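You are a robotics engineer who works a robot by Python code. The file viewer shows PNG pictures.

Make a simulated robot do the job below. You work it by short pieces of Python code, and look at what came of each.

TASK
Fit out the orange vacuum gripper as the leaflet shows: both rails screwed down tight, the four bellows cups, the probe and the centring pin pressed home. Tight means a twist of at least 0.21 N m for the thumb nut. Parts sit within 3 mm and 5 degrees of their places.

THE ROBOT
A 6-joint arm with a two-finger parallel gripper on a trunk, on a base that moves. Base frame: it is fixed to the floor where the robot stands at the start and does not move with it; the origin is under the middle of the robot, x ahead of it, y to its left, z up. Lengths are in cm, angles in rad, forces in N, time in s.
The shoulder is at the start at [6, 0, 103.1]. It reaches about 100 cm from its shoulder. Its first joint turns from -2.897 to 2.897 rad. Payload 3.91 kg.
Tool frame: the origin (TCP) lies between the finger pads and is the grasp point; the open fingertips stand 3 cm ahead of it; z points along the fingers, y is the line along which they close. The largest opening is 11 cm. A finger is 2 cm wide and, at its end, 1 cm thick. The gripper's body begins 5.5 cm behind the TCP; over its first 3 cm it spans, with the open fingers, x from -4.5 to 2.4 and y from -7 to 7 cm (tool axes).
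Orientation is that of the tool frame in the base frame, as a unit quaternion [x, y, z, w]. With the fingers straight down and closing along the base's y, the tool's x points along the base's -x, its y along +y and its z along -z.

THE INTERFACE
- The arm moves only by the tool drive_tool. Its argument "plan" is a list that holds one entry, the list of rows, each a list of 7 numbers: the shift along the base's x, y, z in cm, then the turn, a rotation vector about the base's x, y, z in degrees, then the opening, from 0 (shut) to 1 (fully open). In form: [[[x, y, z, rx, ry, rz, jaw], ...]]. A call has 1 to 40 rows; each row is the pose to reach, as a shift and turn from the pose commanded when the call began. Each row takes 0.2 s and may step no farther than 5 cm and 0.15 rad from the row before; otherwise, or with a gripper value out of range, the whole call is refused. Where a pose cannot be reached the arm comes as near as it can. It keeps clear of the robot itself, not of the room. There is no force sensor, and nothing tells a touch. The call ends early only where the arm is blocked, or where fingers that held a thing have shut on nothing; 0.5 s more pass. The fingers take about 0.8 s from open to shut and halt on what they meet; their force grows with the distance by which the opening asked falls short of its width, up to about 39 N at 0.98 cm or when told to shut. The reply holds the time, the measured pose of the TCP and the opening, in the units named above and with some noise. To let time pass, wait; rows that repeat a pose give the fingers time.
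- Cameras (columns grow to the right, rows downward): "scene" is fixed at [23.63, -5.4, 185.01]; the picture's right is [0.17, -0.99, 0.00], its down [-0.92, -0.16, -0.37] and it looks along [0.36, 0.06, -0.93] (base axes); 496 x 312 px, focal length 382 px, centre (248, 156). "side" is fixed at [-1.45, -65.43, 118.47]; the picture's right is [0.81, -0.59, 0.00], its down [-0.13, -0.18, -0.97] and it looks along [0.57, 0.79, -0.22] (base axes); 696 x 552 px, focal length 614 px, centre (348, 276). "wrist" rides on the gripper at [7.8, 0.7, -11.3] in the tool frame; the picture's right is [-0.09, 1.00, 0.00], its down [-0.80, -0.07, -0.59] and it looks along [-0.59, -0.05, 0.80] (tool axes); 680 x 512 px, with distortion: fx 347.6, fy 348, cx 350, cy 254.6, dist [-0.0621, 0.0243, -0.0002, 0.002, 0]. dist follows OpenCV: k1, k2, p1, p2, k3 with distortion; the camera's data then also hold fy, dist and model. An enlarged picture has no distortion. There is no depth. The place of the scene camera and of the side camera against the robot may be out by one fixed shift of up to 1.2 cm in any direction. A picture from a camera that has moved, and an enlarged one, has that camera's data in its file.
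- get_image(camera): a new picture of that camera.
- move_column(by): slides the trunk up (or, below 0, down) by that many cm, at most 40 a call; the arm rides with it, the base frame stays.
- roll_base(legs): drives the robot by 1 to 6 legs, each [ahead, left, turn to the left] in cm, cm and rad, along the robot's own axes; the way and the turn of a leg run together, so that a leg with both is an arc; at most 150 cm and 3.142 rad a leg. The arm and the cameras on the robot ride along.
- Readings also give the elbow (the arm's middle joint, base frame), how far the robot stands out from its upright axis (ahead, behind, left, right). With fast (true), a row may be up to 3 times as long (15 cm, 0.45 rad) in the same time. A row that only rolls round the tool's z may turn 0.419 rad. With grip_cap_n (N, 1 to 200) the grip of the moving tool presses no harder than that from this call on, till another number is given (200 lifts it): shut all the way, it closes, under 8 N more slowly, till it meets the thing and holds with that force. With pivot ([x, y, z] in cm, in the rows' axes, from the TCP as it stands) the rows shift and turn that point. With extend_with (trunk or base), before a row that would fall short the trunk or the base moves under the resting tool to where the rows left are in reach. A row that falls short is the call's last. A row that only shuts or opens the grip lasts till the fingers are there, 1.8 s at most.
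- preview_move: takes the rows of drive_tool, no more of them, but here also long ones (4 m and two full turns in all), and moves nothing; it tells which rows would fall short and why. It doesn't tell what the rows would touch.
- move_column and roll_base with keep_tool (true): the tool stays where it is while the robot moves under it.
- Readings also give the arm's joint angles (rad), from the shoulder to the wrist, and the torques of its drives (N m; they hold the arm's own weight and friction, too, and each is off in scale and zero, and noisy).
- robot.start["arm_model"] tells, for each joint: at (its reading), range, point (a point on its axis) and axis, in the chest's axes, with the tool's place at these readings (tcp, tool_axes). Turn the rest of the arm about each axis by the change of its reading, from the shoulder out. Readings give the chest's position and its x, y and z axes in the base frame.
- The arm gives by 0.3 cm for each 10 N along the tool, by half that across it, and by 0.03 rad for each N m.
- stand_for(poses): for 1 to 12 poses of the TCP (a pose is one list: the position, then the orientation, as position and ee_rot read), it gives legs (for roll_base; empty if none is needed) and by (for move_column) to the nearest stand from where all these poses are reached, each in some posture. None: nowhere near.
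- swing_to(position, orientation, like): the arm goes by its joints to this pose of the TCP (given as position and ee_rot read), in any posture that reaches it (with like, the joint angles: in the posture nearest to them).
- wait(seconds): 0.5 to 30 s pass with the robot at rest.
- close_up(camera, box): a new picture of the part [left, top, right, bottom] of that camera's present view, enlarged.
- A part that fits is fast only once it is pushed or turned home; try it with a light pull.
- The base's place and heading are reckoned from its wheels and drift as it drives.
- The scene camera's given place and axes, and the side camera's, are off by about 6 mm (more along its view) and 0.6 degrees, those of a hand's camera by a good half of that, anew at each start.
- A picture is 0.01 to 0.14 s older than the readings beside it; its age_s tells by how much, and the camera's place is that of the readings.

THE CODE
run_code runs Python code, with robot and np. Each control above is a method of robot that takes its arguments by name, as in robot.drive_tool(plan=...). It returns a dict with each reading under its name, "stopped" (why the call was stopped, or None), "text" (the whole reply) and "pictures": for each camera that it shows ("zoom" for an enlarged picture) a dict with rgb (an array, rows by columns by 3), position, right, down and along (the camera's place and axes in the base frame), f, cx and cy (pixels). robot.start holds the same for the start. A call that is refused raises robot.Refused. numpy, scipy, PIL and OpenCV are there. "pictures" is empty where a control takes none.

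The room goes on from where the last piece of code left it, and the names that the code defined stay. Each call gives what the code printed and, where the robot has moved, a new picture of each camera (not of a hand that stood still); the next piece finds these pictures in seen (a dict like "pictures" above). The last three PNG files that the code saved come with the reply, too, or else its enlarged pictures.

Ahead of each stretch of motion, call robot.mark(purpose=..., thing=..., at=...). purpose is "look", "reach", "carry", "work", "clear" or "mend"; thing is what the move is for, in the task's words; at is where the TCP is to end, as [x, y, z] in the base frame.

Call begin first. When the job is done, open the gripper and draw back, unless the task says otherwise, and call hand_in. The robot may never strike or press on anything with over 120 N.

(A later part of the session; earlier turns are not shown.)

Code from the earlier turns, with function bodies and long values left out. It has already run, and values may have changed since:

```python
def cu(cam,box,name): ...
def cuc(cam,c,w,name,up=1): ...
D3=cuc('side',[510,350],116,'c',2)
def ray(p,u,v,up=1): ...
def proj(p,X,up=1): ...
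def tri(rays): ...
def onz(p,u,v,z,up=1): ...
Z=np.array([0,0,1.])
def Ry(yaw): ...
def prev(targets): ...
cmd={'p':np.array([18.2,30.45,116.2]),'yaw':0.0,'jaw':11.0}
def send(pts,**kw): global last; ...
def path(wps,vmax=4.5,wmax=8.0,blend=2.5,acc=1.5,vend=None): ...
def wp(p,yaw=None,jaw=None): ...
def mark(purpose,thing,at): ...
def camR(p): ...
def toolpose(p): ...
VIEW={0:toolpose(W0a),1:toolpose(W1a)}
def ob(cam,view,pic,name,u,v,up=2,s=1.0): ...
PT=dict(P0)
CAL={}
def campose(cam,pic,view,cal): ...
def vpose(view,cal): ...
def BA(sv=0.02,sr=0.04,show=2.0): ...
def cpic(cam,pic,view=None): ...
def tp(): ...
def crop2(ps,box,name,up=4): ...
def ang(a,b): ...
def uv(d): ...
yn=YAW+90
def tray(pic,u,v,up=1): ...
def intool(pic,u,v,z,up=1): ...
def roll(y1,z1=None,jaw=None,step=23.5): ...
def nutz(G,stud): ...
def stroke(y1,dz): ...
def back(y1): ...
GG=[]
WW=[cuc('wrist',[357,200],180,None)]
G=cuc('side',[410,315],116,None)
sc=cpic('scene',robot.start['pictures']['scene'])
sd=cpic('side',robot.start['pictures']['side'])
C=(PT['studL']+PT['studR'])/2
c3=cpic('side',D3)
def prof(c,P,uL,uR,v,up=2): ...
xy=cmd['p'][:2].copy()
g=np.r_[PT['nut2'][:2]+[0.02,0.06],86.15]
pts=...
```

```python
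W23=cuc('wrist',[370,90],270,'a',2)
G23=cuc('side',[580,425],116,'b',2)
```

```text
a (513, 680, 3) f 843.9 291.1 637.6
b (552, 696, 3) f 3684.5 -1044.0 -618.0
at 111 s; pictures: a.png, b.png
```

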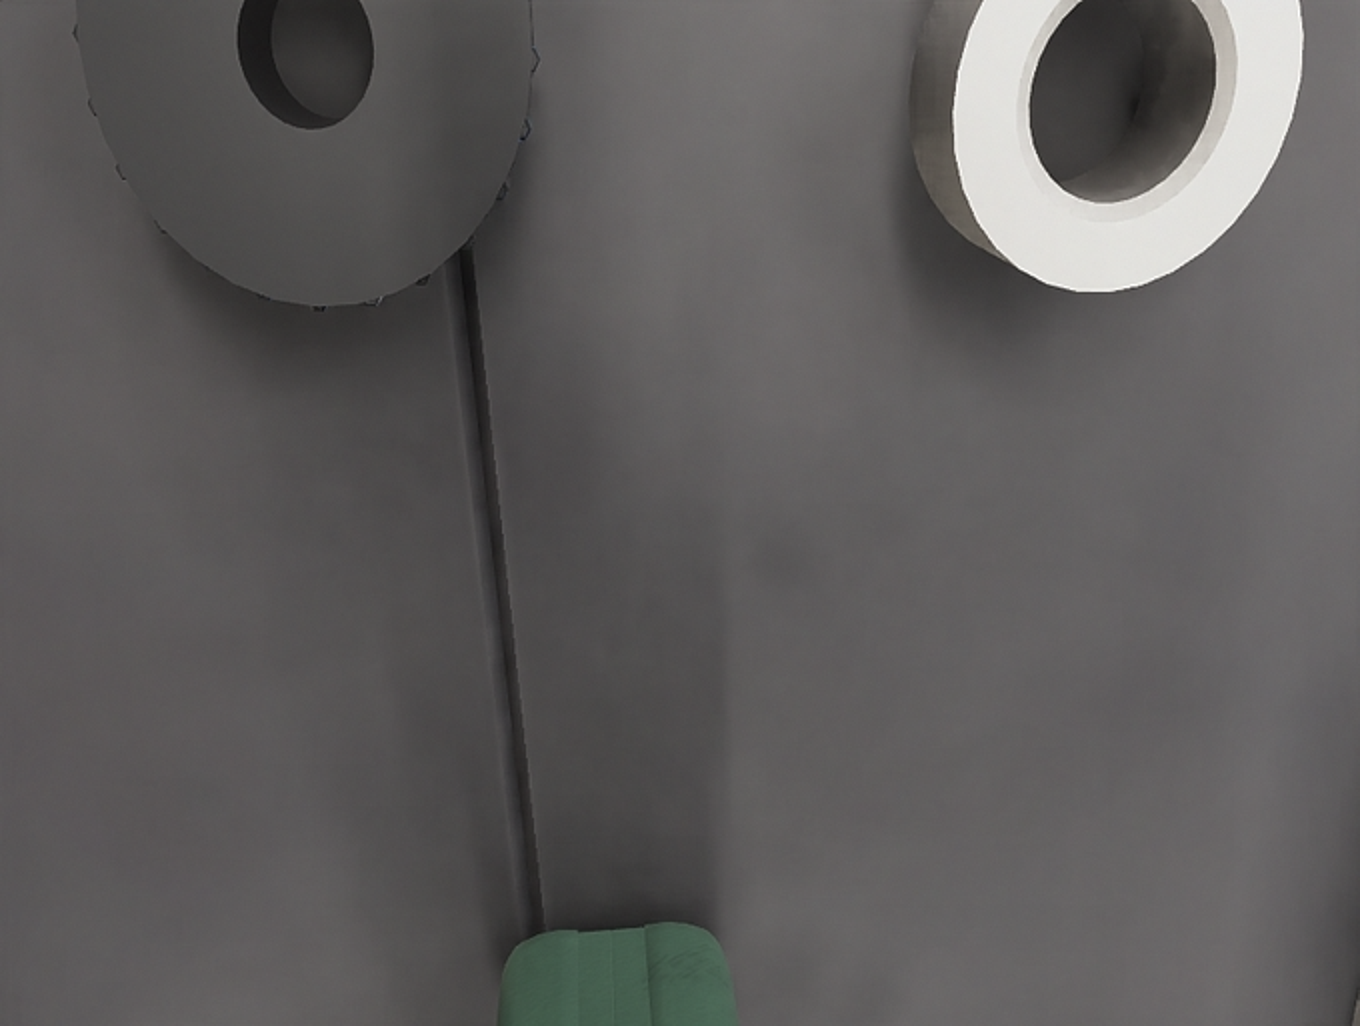

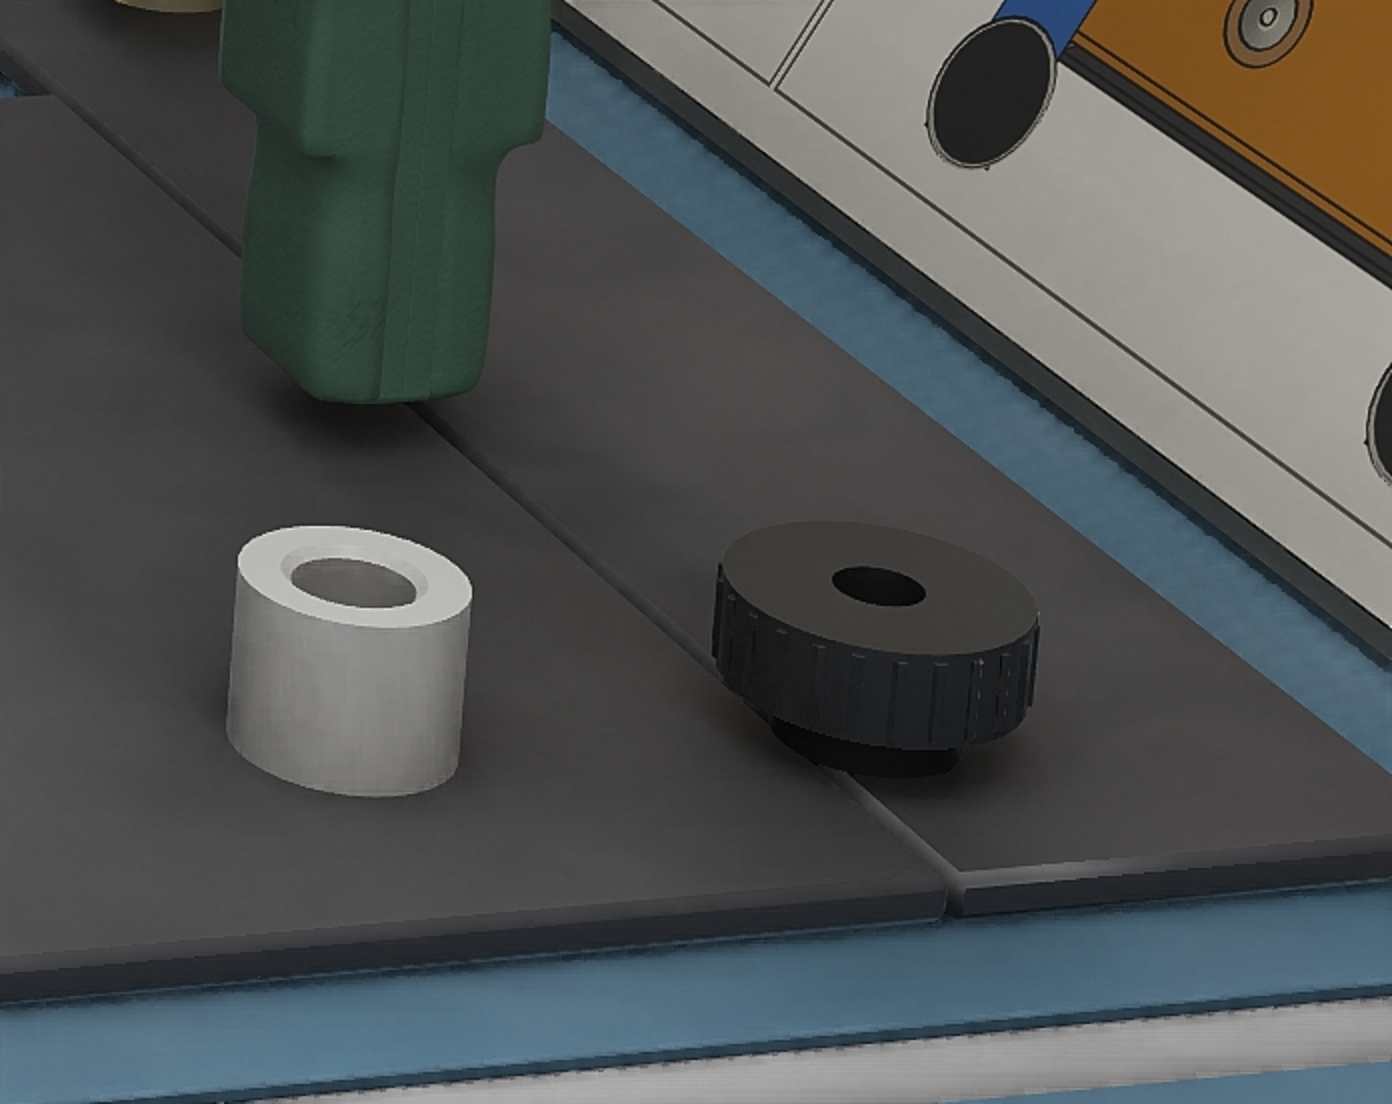

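```python
a=onz(cpic('side',G23),879,586,PT['nut2'][2],2);b=onz(cpic('wrist',W23),306,48,PT['nut2'][2],2)
hp=onz(cpic('wrist',W23),1126,90,84.37,2);hs=onz(cpic('side',G23),354,575,84.37,2)
print(a,b,uv(a-C),'holder',hp,hs,PT['pin'])
n2=(a+b+(PT['pin']-hp)*[1,1,0])/2;print(n2)
g=np.r_[n2[:2]+[0.02,0.04],86.2]
yn2=100
mark('mend','second thumb nut',g)
x0=cmd['p'].copy()
pts=path([wp(x0+[0,0,4],cmd['yaw']+8,2.0),wp(g+[0,0,4],yn2-6,4.4),wp(g,yn2,4.4)],blend=2,acc=1.0,vmax=2.4,wmax=8)
print(pts)
r=send(pts)
W24=cuc('wrist',[357,200],180,'a',1)
G24=cuc('side',[580,425],116,'b',1)
```

```text
[ 61.393 -27.966  84.079] [ 61.392 -28.073  84.079] [ 16.188 -33.242  84.079] holder [ 57.069 -25.194  84.37 ] [ 56.872 -25.126  84.37 ] [ 57.058 -24.974  87.961]
[ 61.387 -27.91   84.079]
[[ 63.574 -20.291  86.677  64.71    0.263]
 [ 63.574 -20.291  88.081  67.518   0.965]
 [ 63.35  -21.074  89.893  73.442   2.117]
 [ 62.785 -23.053  90.168  79.799   2.875]
 [ 62.206 -25.078  90.182  85.769   3.516]
 [ 61.637 -27.067  89.944  92.009   4.146]
 [ 61.407 -27.87   88.131  97.104   4.4  ]
 [ 61.407 -27.87   86.727  99.21    4.4  ]
 [ 61.407 -27.87   86.2   100.      4.4  ]]
t 113.1 n 9 cmd [ 61.407 -27.87   86.2   100.      4.4  ] err [-0.047 -0.28   0.08 ] [-0.147 -0.176  0.139] open 4.49 stopped None
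   q [0.361, 1.009, 0.0, 1.126, 0.0, 1.004, -2.108] tau [-0.67, -27.94, 0.38, -7.16, -0.85, -0.1, 0.05]
a (513, 680, 3) f 1298.7 314.1 462.8
b (552, 696, 3) f 3684.5 -1044.0 -618.0
at 113 s; pictures: scene, wrist, side, a.png, b.png
```

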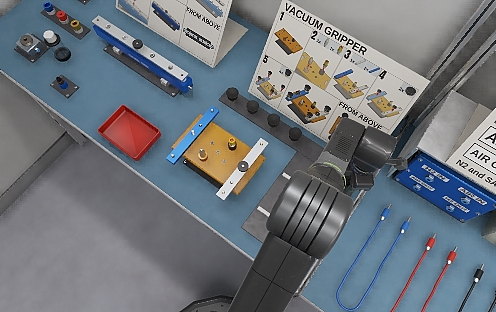

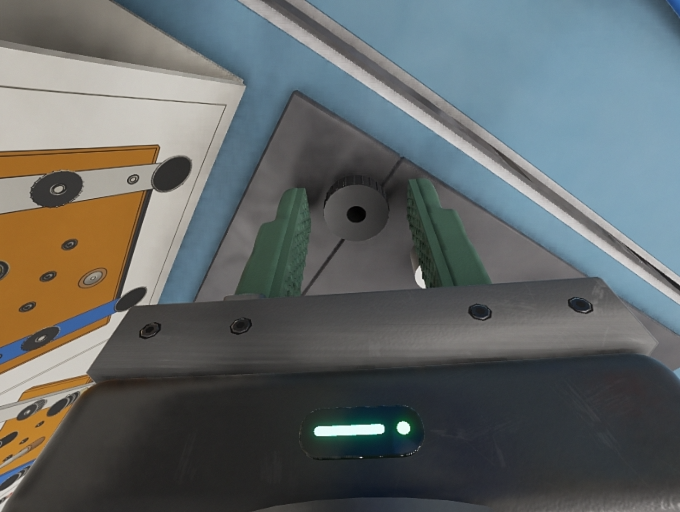

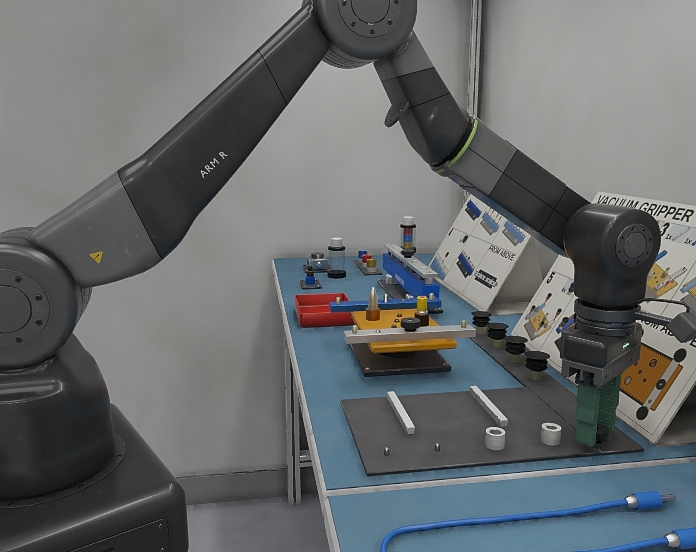

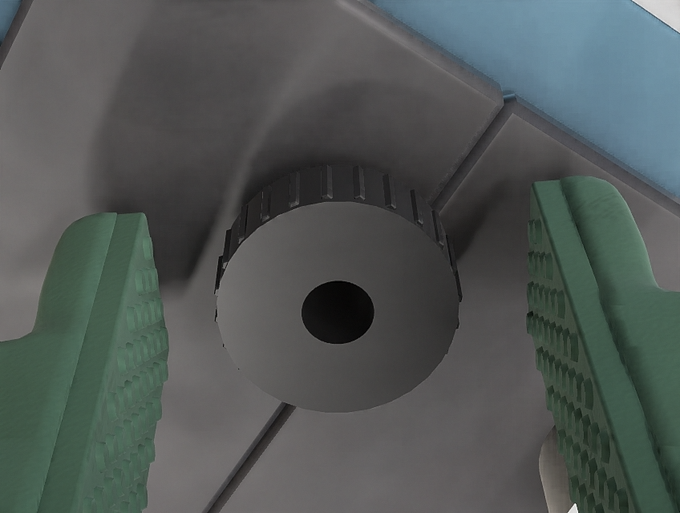

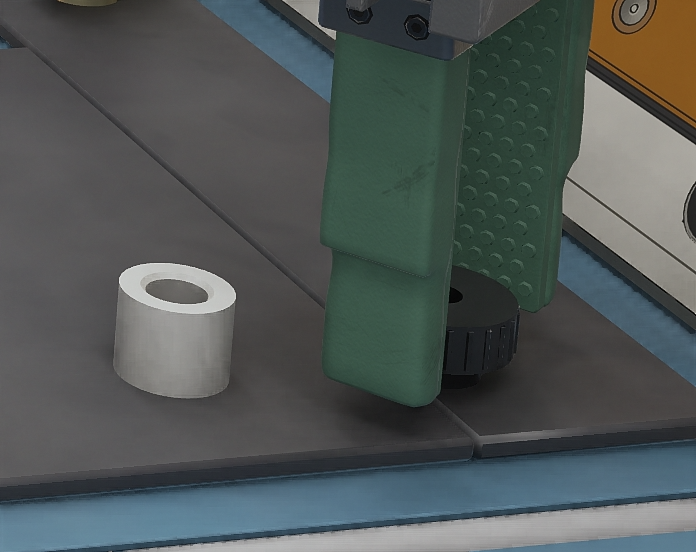

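```python
q=intool(W24,338,312,2.15);print(q)
g=cmd['p']+Ry(cmd['yaw']).apply([q[0],q[1],0])
r=send([wp(g,jaw=3.8),wp(g,jaw=0)]);tp()
W25=cuc('wrist',[357,200],180,'a',1)
```

```text
[-0.113 -0.079  2.15 ]
t 114.4 n 2 cmd [ 61.465 -27.745  86.2   100.      0.   ] err [ 0.105 -0.055 -0.08 ] [ 0.074  0.088 -0.022] open 2.75 stopped None
   q [0.358, 1.012, 0.0, 1.119, 0.002, 1.011, -2.105] tau [-0.81, -27.35, 0.35, -7.62, -0.77, 0.06, 0.06]
   tool [ 61.591 -28.036  86.134] d [ 0.126 -0.291 -0.066] [0.009 0.194 0.114]
a (513, 680, 3) f 1298.7 314.1 462.8
at 114 s; pictures: scene, wrist, side, a.png
```

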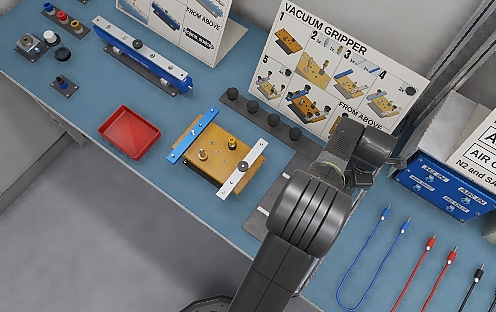

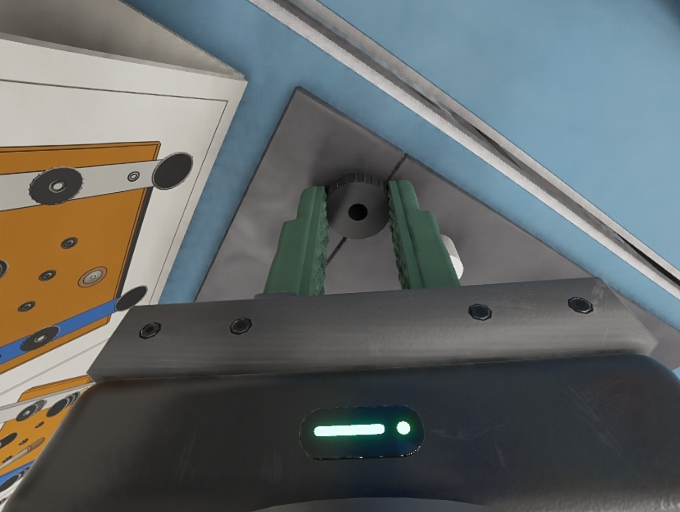

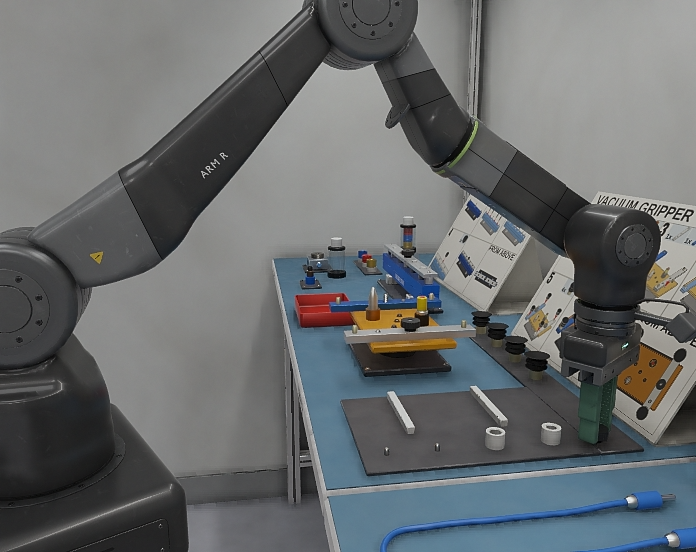

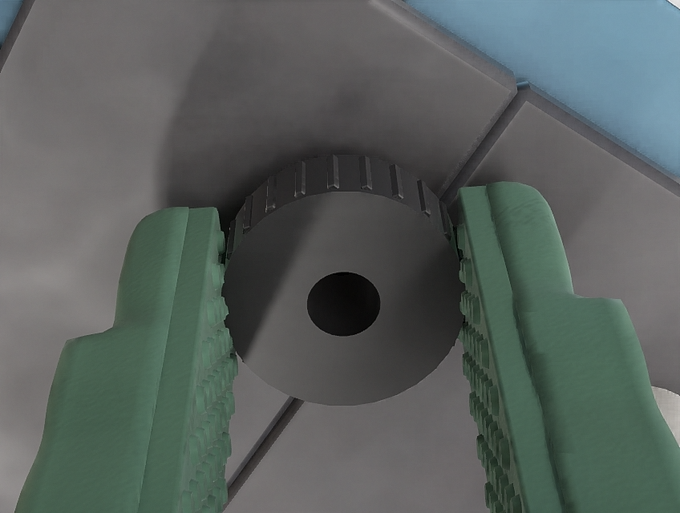

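```python
h=np.r_[PT['studL'][:2]+[0.1,0.08],95.2]
mark('carry','second thumb nut',np.r_[h[:2],93.7])
pts=path([wp(np.r_[g[:2],88]),wp(np.r_[g[:2],99],yn2+10),wp(np.r_[h[:2],99],178),wp(h,185)],blend=4,acc=1.2,wmax=8.4)
r=send(pts)
W26a=cuc('wrist',[480,160],360,'a',2)
G26=cuc('side',[390,300],116,'b',2)
VIEW[26]=toolpose(W26a);print(VIEW[26][0]-cmd['p'])
for k in ['sc1','sc2','sc3','pinT','probeT','studL','dowL']: print(k,proj(cpic('wrist',W26a),PT[k],2))
```

```text
t 118.9 n 17 cmd [ 65.513  16.703  95.2   185.      0.   ] err [-0.013  0.137 -0.02 ] [ 0.099  0.348 -0.071] open 2.75 stopped None
   q [-0.379, 0.883, 0.0, 1.082, 0.003, 1.18, -2.85] tau [-0.32, -27.17, 0.34, -8.21, -0.78, -0.04, 0.0]
a (513, 680, 3) f 635.3 94.1 435.6
b (552, 696, 3) f 3684.5 96.0 132.0
[-0.028 -0.12  -0.042]
sc1 [556.924 651.847]
sc2 [659.705 781.587]
sc3 [749.522 894.399]
pinT [ 486.758 1100.672]
probeT [1066.417  814.395]
studL [211.96  639.611]
dowL [323.681 397.264]
at 119 s; pictures: scene, wrist, side, a.png, b.png
```

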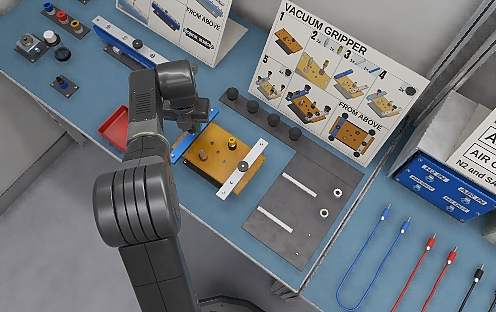

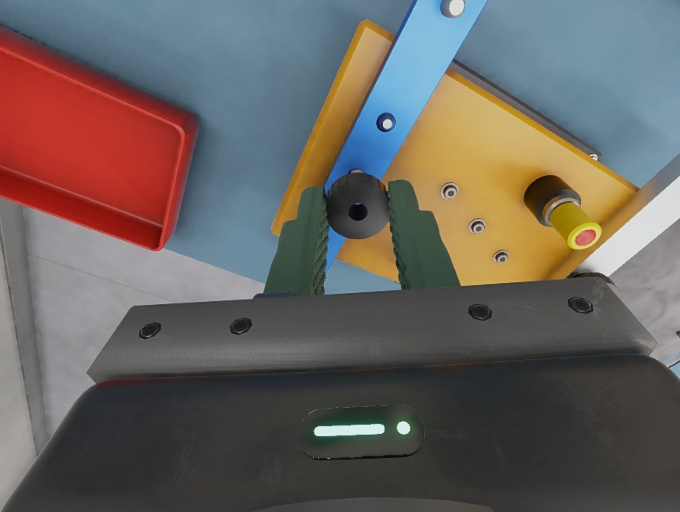

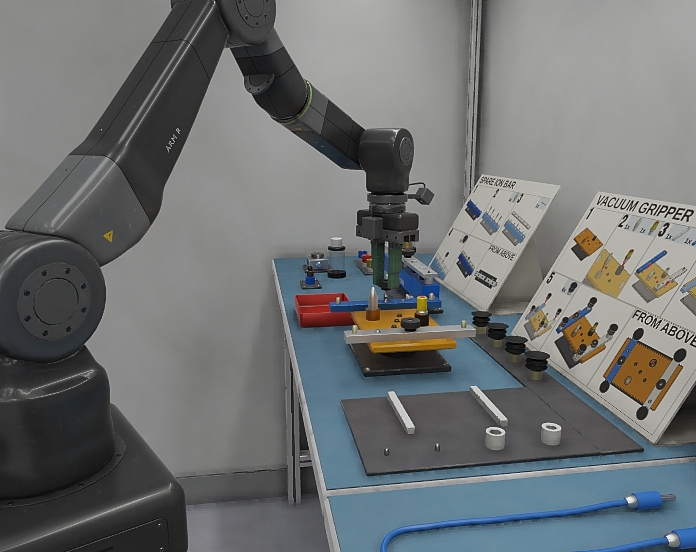

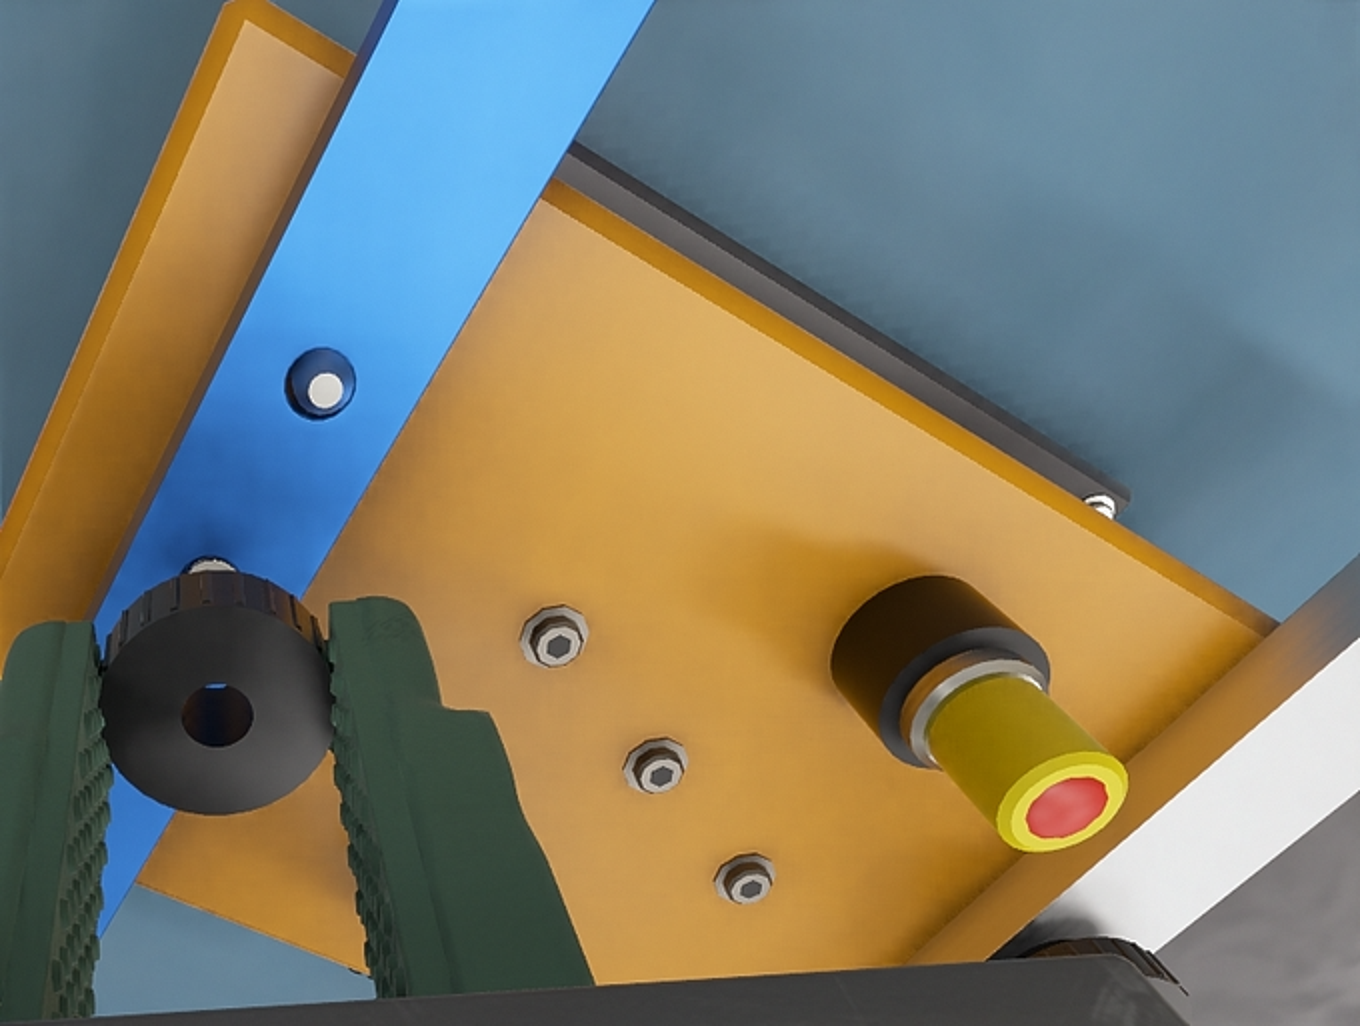

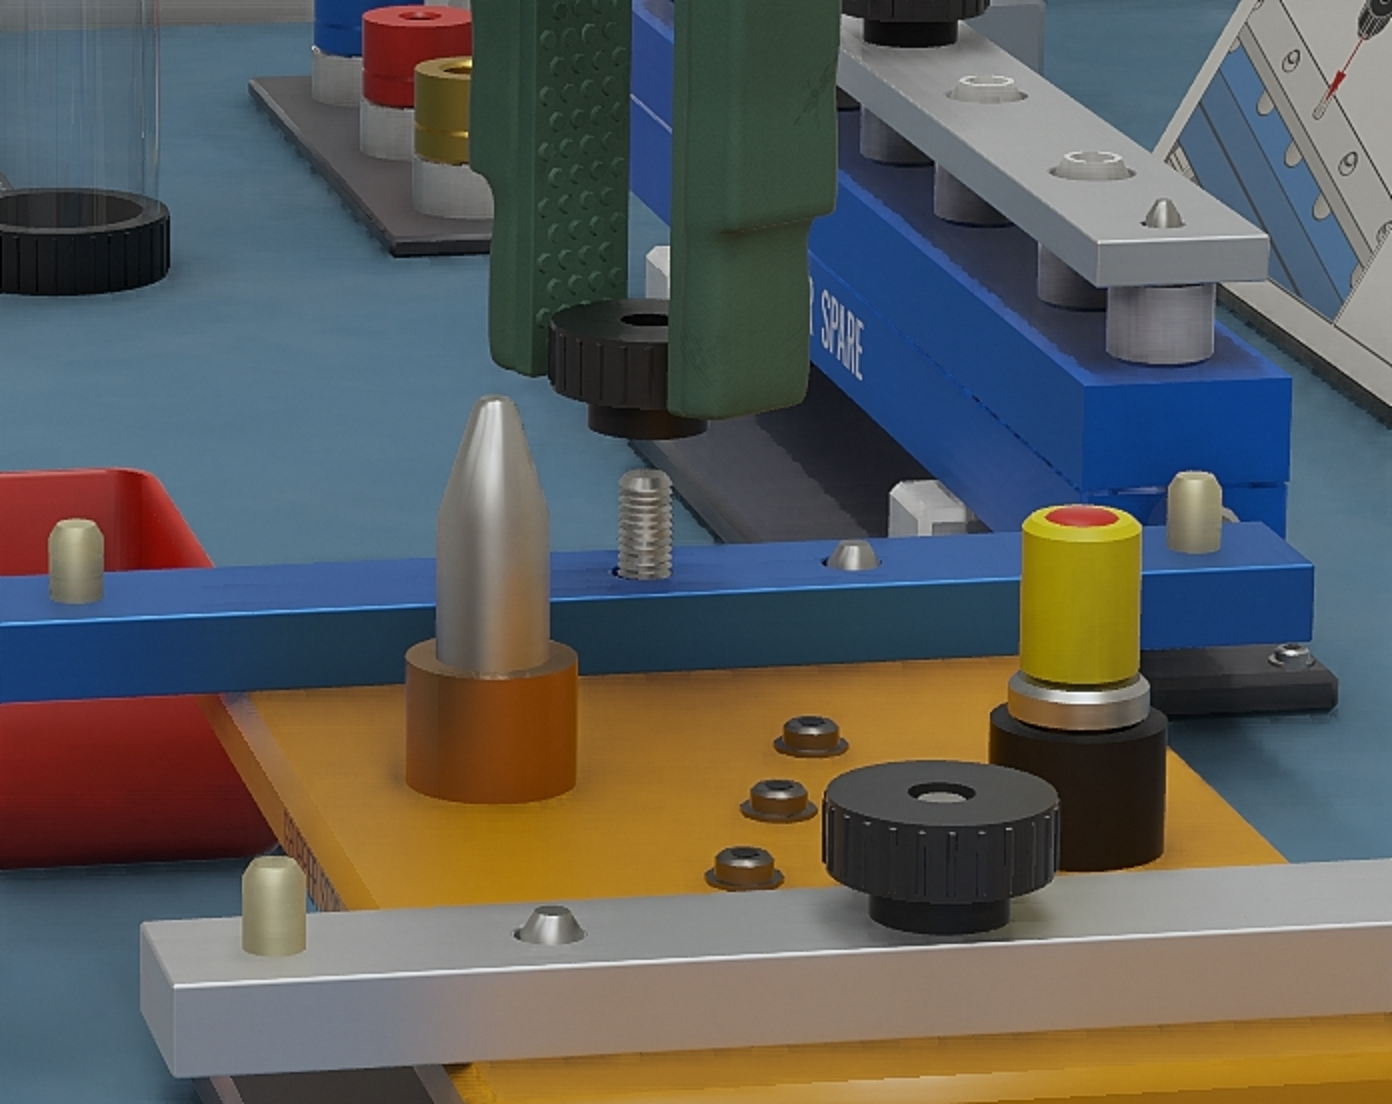

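```python
for k,u,v in [('sc1',558,646),('sc2',661,776),('sc3',750,888),('probeT',1067,807),('dowL',325,391)]: ob('wrist',26,W26a,k,u,v,2,0.7)
import io,contextlib
with contextlib.redirect_stdout(io.StringIO()) as s: sp=BA(sv=0.1,sr=0.2)
print(s.getvalue()[-200:])
p,R=vpose(26,CAL);print('tool',p,p-cmd['p'])
cw=cpic('wrist',W26a,26)
N,e=tri([ray(cpic('side',G26),649,319,2),ray(cw,217.5,715,2)]);print('N',N,e,R.T@(N-p))
d=PT['studL']-N;print('to stud',uv(d))
if np.linalg.norm(d[:2])<0.2:
    xy=cmd['p'][:2]+d[:2]
    zt=95.2-(N[2]-91.465);print('thread start at',zt)
    mark('work','second thumb nut',np.r_[xy,93.05])
    r=send([wp(np.r_[xy,z]) for z in (94.95,94.7,94.4,94.05,93.75,zt-0.12)]);t=tp()
    G27=cuc('side',[390,300],116,None);W27=cuc('wrist',[357,200],180,'a',1)
    crop2([G26,G27],[230,120,430,330],'b',3)
```

```text
- 
('v', 13) [ 0.101  0.002 -0.022 -0.11   0.023  0.134] +- 
('v', 16) [-0.161  0.059  0.006 -0.047  0.026 -0.04 ] +- 
('v', 26) [-0.042  0.022  0.059 -0.038  0.058 -0.04 ] +- 
rms 0.3124166674775581

tool [65.443 16.604 95.217] [-0.07  -0.098  0.017]
N [65.491 16.624 93.2  ] [np.float64(0.0216831073042552), np.float64(0.021683107304270453)] [ 0.061 -0.011  2.016]
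to stud [-0.059 -0.034 -2.339]
thread start at 93.46469719335455
t 120.4 n 6 cmd [ 65.444  16.698  93.345 185.      0.   ] err [-0.024  0.102  0.135] [ 0.104  0.234 -0.071] open 2.75 stopped None
   q [-0.379, 0.904, 0.0, 1.098, 0.003, 1.141, -2.852] tau [0.68, -23.82, 0.51, -7.29, -0.83, 0.04, -0.02]
   tool [65.428 16.619 93.488] d [-0.016 -0.08   0.143] [ 0.065  0.205 -0.132]
None (552, 696, 3) f 3684.5 96.0 132.0
a (513, 680, 3) f 1298.7 314.1 462.8
at 120 s; pictures: scene, wrist, side, a.png, b.png
```

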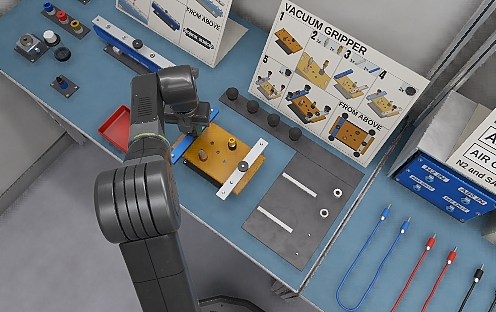

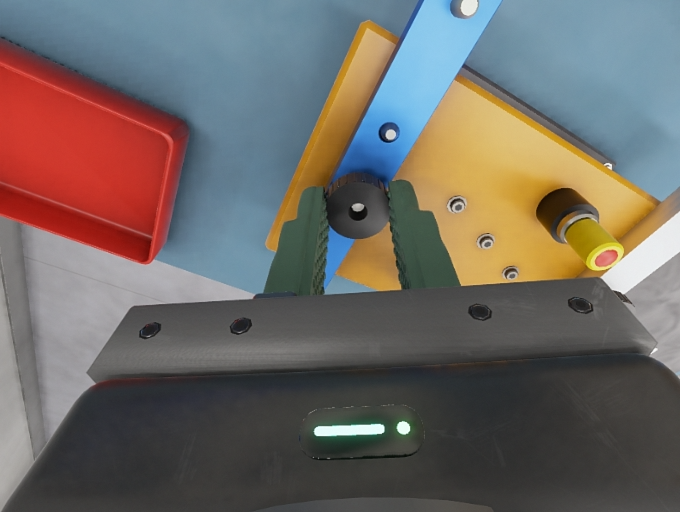

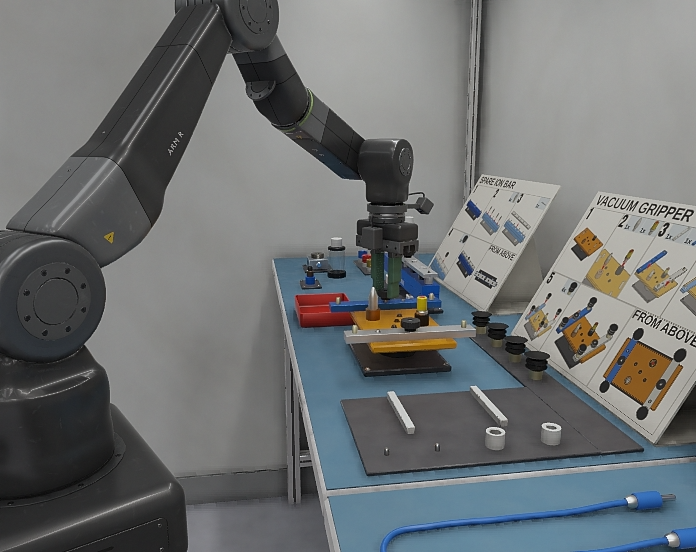

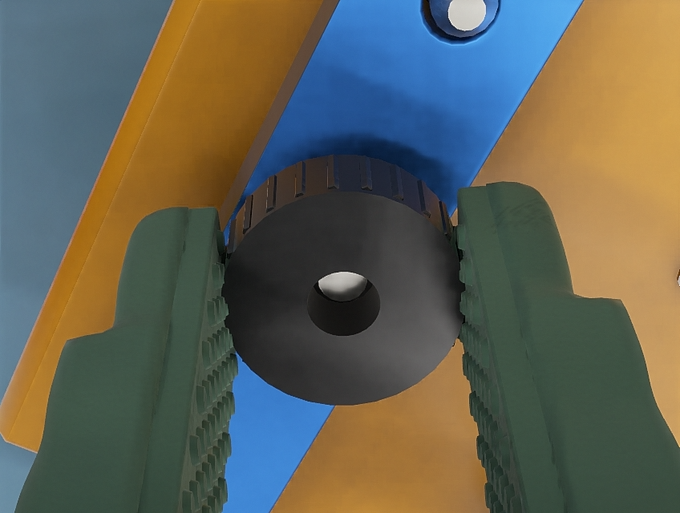

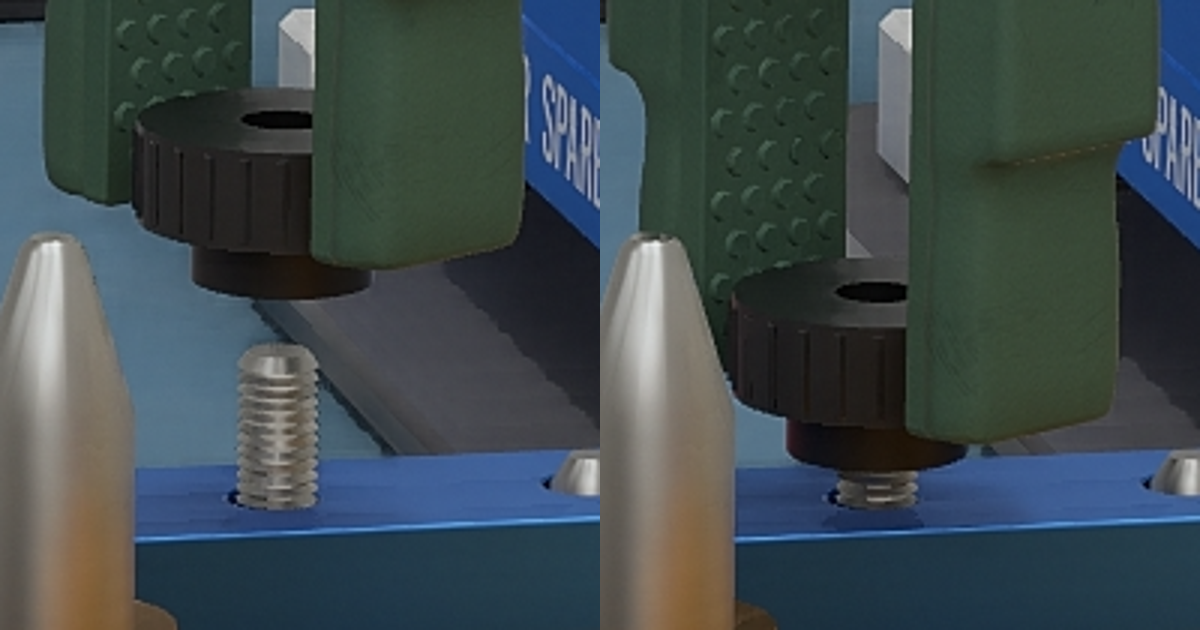

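```python
GG=[]
r=send(roll(-143,93.3));G=cuc('side',[390,300],116,None);GG.append(G);zn=nutz(G,'studL');print('nut top',zn)
if zn<91.42:
    for i,z0 in enumerate((93.36,93.26,93.16)):
        send([wp(cmd['p'],jaw=3.9)]+roll(185,z0,jaw=3.9))
        r=stroke(-143,0.115);G=cuc('side',[390,300],116,None);GG.append(G);print('nut top',nutz(G,'studL'))
        if abs(r['joint torques'][6])>0.15 or r['stopped']: break
crop2(GG,[260,170,390,320],'b',3);W=cuc('wrist',[357,200],180,'a',1)
```

```text
t 123.8 n 14 cmd [  65.444   16.698   93.3   -143.       0.   ] err [0.046 0.022 0.11 ] [0.072 0.145 0.087] open 2.75 stopped None
   q [-0.379, 0.904, 0.0, 1.1, 0.002, 1.14, 2.873] tau [-1.09, -24.67, 0.41, -7.68, -0.34, 0.04, 0.08]
None (552, 696, 3) f 3684.5 96.0 132.0
nut top 91.3431304245419
t 128.0 n 15 cmd [ 65.444  16.698  93.36  185.      3.9  ] err [0.096 0.072 0.03 ] [-0.005  0.114  0.158] open 3.93 stopped None
   q [-0.38, 0.904, 0.0, 1.1, 0.0, 1.136, -2.852] tau [-0.58, -26.75, 0.46, -8.19, -0.91, 0.0, 0.06]
t 132.1 n 15 cmd [  65.444   16.698   93.245 -143.       0.   ] err [0.076 0.022 0.045] [ 0.036 -0.109 -0.021] open 2.75 stopped None
   q [-0.38, 0.904, 0.0, 1.105, -0.002, 1.129, 2.878] tau [-0.98, -26.86, 0.52, -8.54, -0.58, -0.18, 0.01]
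None (552, 696, 3) f 3684.5 96.0 132.0
nut top 91.22995187009104
t 136.0 n 15 cmd [ 65.444  16.698  93.26  185.      3.9  ] err [ 0.006 -0.078  0.04 ] [-0.468  0.209  0.387] open 3.95 stopped None
   q [-0.38, 0.908, 0.0, 1.098, -0.005, 1.141, -2.852] tau [-0.08, -26.25, 0.39, -8.34, -0.76, 0.03, -0.01]
t 140.3 n 15 cmd [  65.444   16.698   93.145 -143.       0.   ] err [ 0.106  0.042 -0.035] [-0.109 -0.036 -0.275] open 2.75 stopped None
   q [-0.38, 0.906, 0.0, 1.103, -0.002, 1.131, 2.882] tau [0.47, -26.95, 0.38, -6.71, -0.97, 0.52, 0.05]
None (552, 696, 3) f 3684.5 96.0 132.0
nut top 91.11505837443318
t 143.9 n 15 cmd [ 65.444  16.698  93.16  185.      3.9  ] err [ 0.056  0.042 -0.02 ] [-0.119  0.109  0.044] open 3.96 stopped None
   q [-0.38, 0.908, 0.0, 1.101, -0.003, 1.136, -2.847] tau [-0.25, -26.42, 0.28, -8.35, -0.73, -0.03, 0.05]
t 148.2 n 15 cmd [  65.444   16.698   93.045 -143.       0.   ] err [ 0.006 -0.118  0.065] [ 0.109  0.036 -0.021] open 2.78 stopped None
   q [-0.379, 0.908, 0.0, 1.103, 0.002, 1.131, 2.873] tau [1.09, -25.12, 0.27, -7.57, -0.84, 0.01, 0.06]
None (552, 696, 3) f 3684.5 96.0 132.0
nut top 91.01100707141659
a (513, 680, 3) f 1298.7 314.1 462.8
at 148 s; pictures: scene, wrist, side, b.png, a.png
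```

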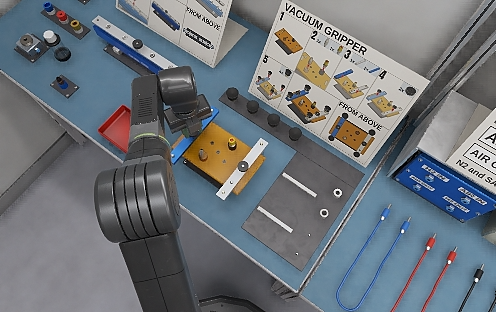

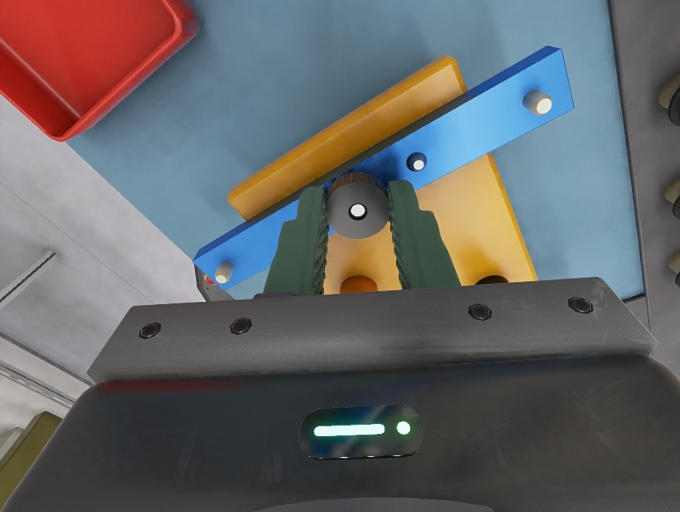

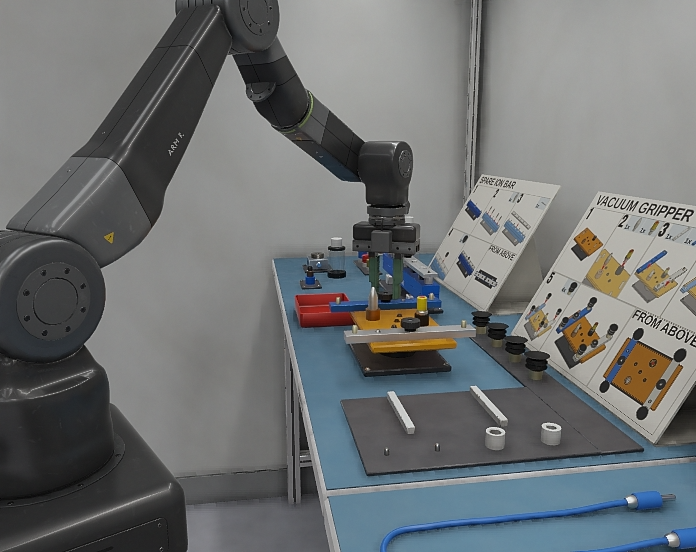

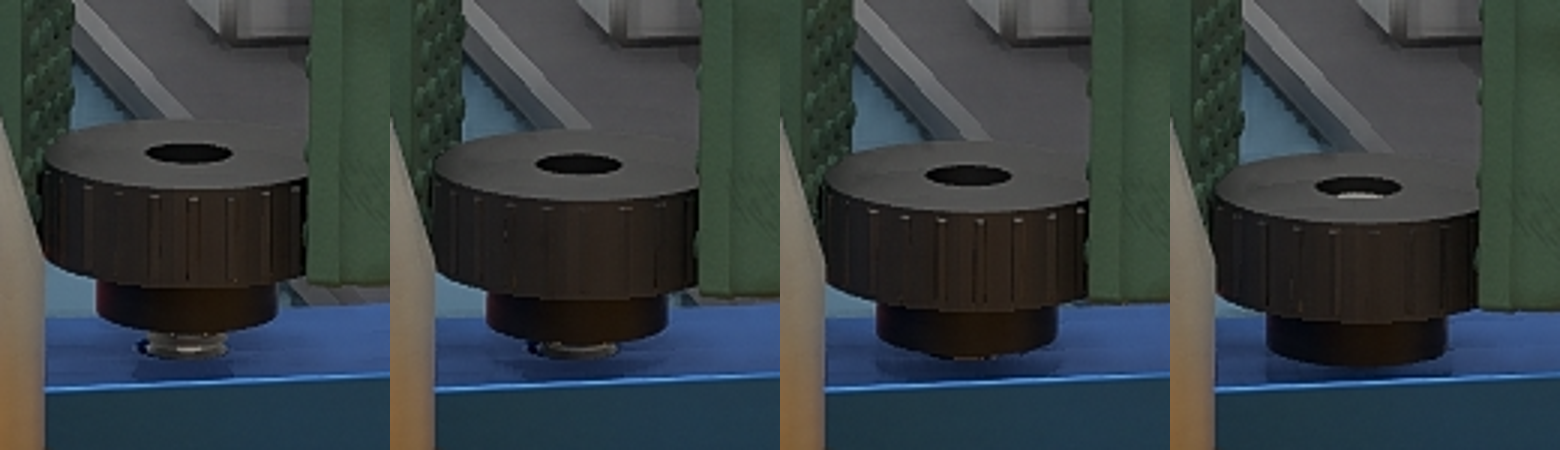

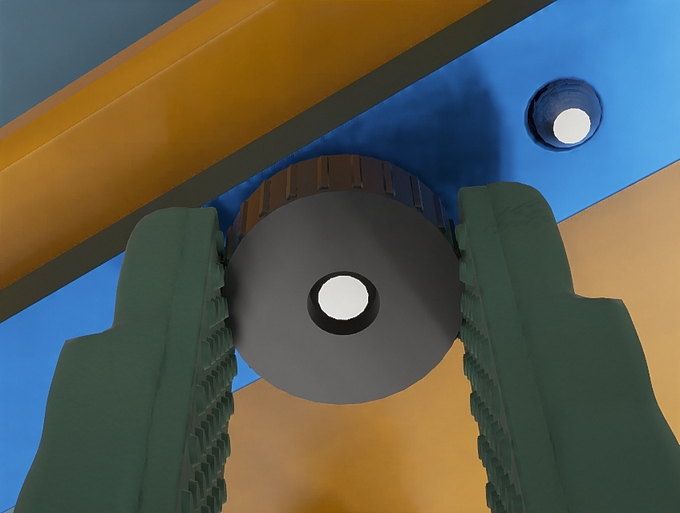

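```python
send([wp(cmd['p'],jaw=3.9)]+roll(125,93.06,jaw=3.9))
rows=[wp(cmd['p'],jaw=0)]+[wp(np.r_[cmd['p'][:2],93.06-0.007*(i+1)],y,0) for i,y in enumerate((102,79,56,33,12,-2,-10))]
r=send(rows,grip_cap_n=200)
WW=[cuc('wrist',[357,200],180,None)]
for i in range(6):
    tq=r['joint torques'][6]
    if tq>0.37 or r['stopped']: break
    r=send(roll(cmd['yaw']-(10 if tq<0.22 else 6),step=5));WW.append(cuc('wrist',[357,200],180,None))
G=cuc('side',[390,300],116,'b',2);GG.append(G)
crop2(WW[-4:],[190,130,500,300],'a',1)
```

```text
t 151.4 n 13 cmd [ 65.444  16.698  93.06  125.      3.9  ] err [ 0.056 -0.108  0.   ] [-0.203  0.106  0.076] open 3.85 stopped None
   q [-0.38, 0.909, 0.0, 1.101, -0.003, 1.133, -1.799] tau [-1.29, -26.3, 0.37, -8.49, -0.91, 0.07, 0.02]
t 154.1 n 8 cmd [ 65.444  16.698  93.011 -10.      0.   ] err [ 0.046  0.072 -0.051] [0.238 0.094 0.13 ] open 2.74 stopped None
   q [-0.377, 0.908, 0.0, 1.103, 0.003, 1.127, 0.548] tau [0.63, -26.87, 0.35, -8.41, -1.07, 0.1, 0.11]
None (513, 680, 3) f 1298.7 314.1 462.8
t 154.8 n 2 cmd [ 65.444  16.698  93.011 -20.      0.   ] err [ 0.046  0.062 -0.051] [ 0.226 -0.04   0.774] open 2.74 stopped None
   q [-0.377, 0.906, 0.0, 1.105, 0.003, 1.126, 0.712] tau [0.92, -27.15, 0.41, -6.62, -0.6, 0.37, 0.41]
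None (513, 680, 3) f 1298.7 314.1 462.8
b (552, 696, 3) f 3684.5 96.0 132.0
at 155 s; pictures: scene, wrist, side, b.png, a.png
```

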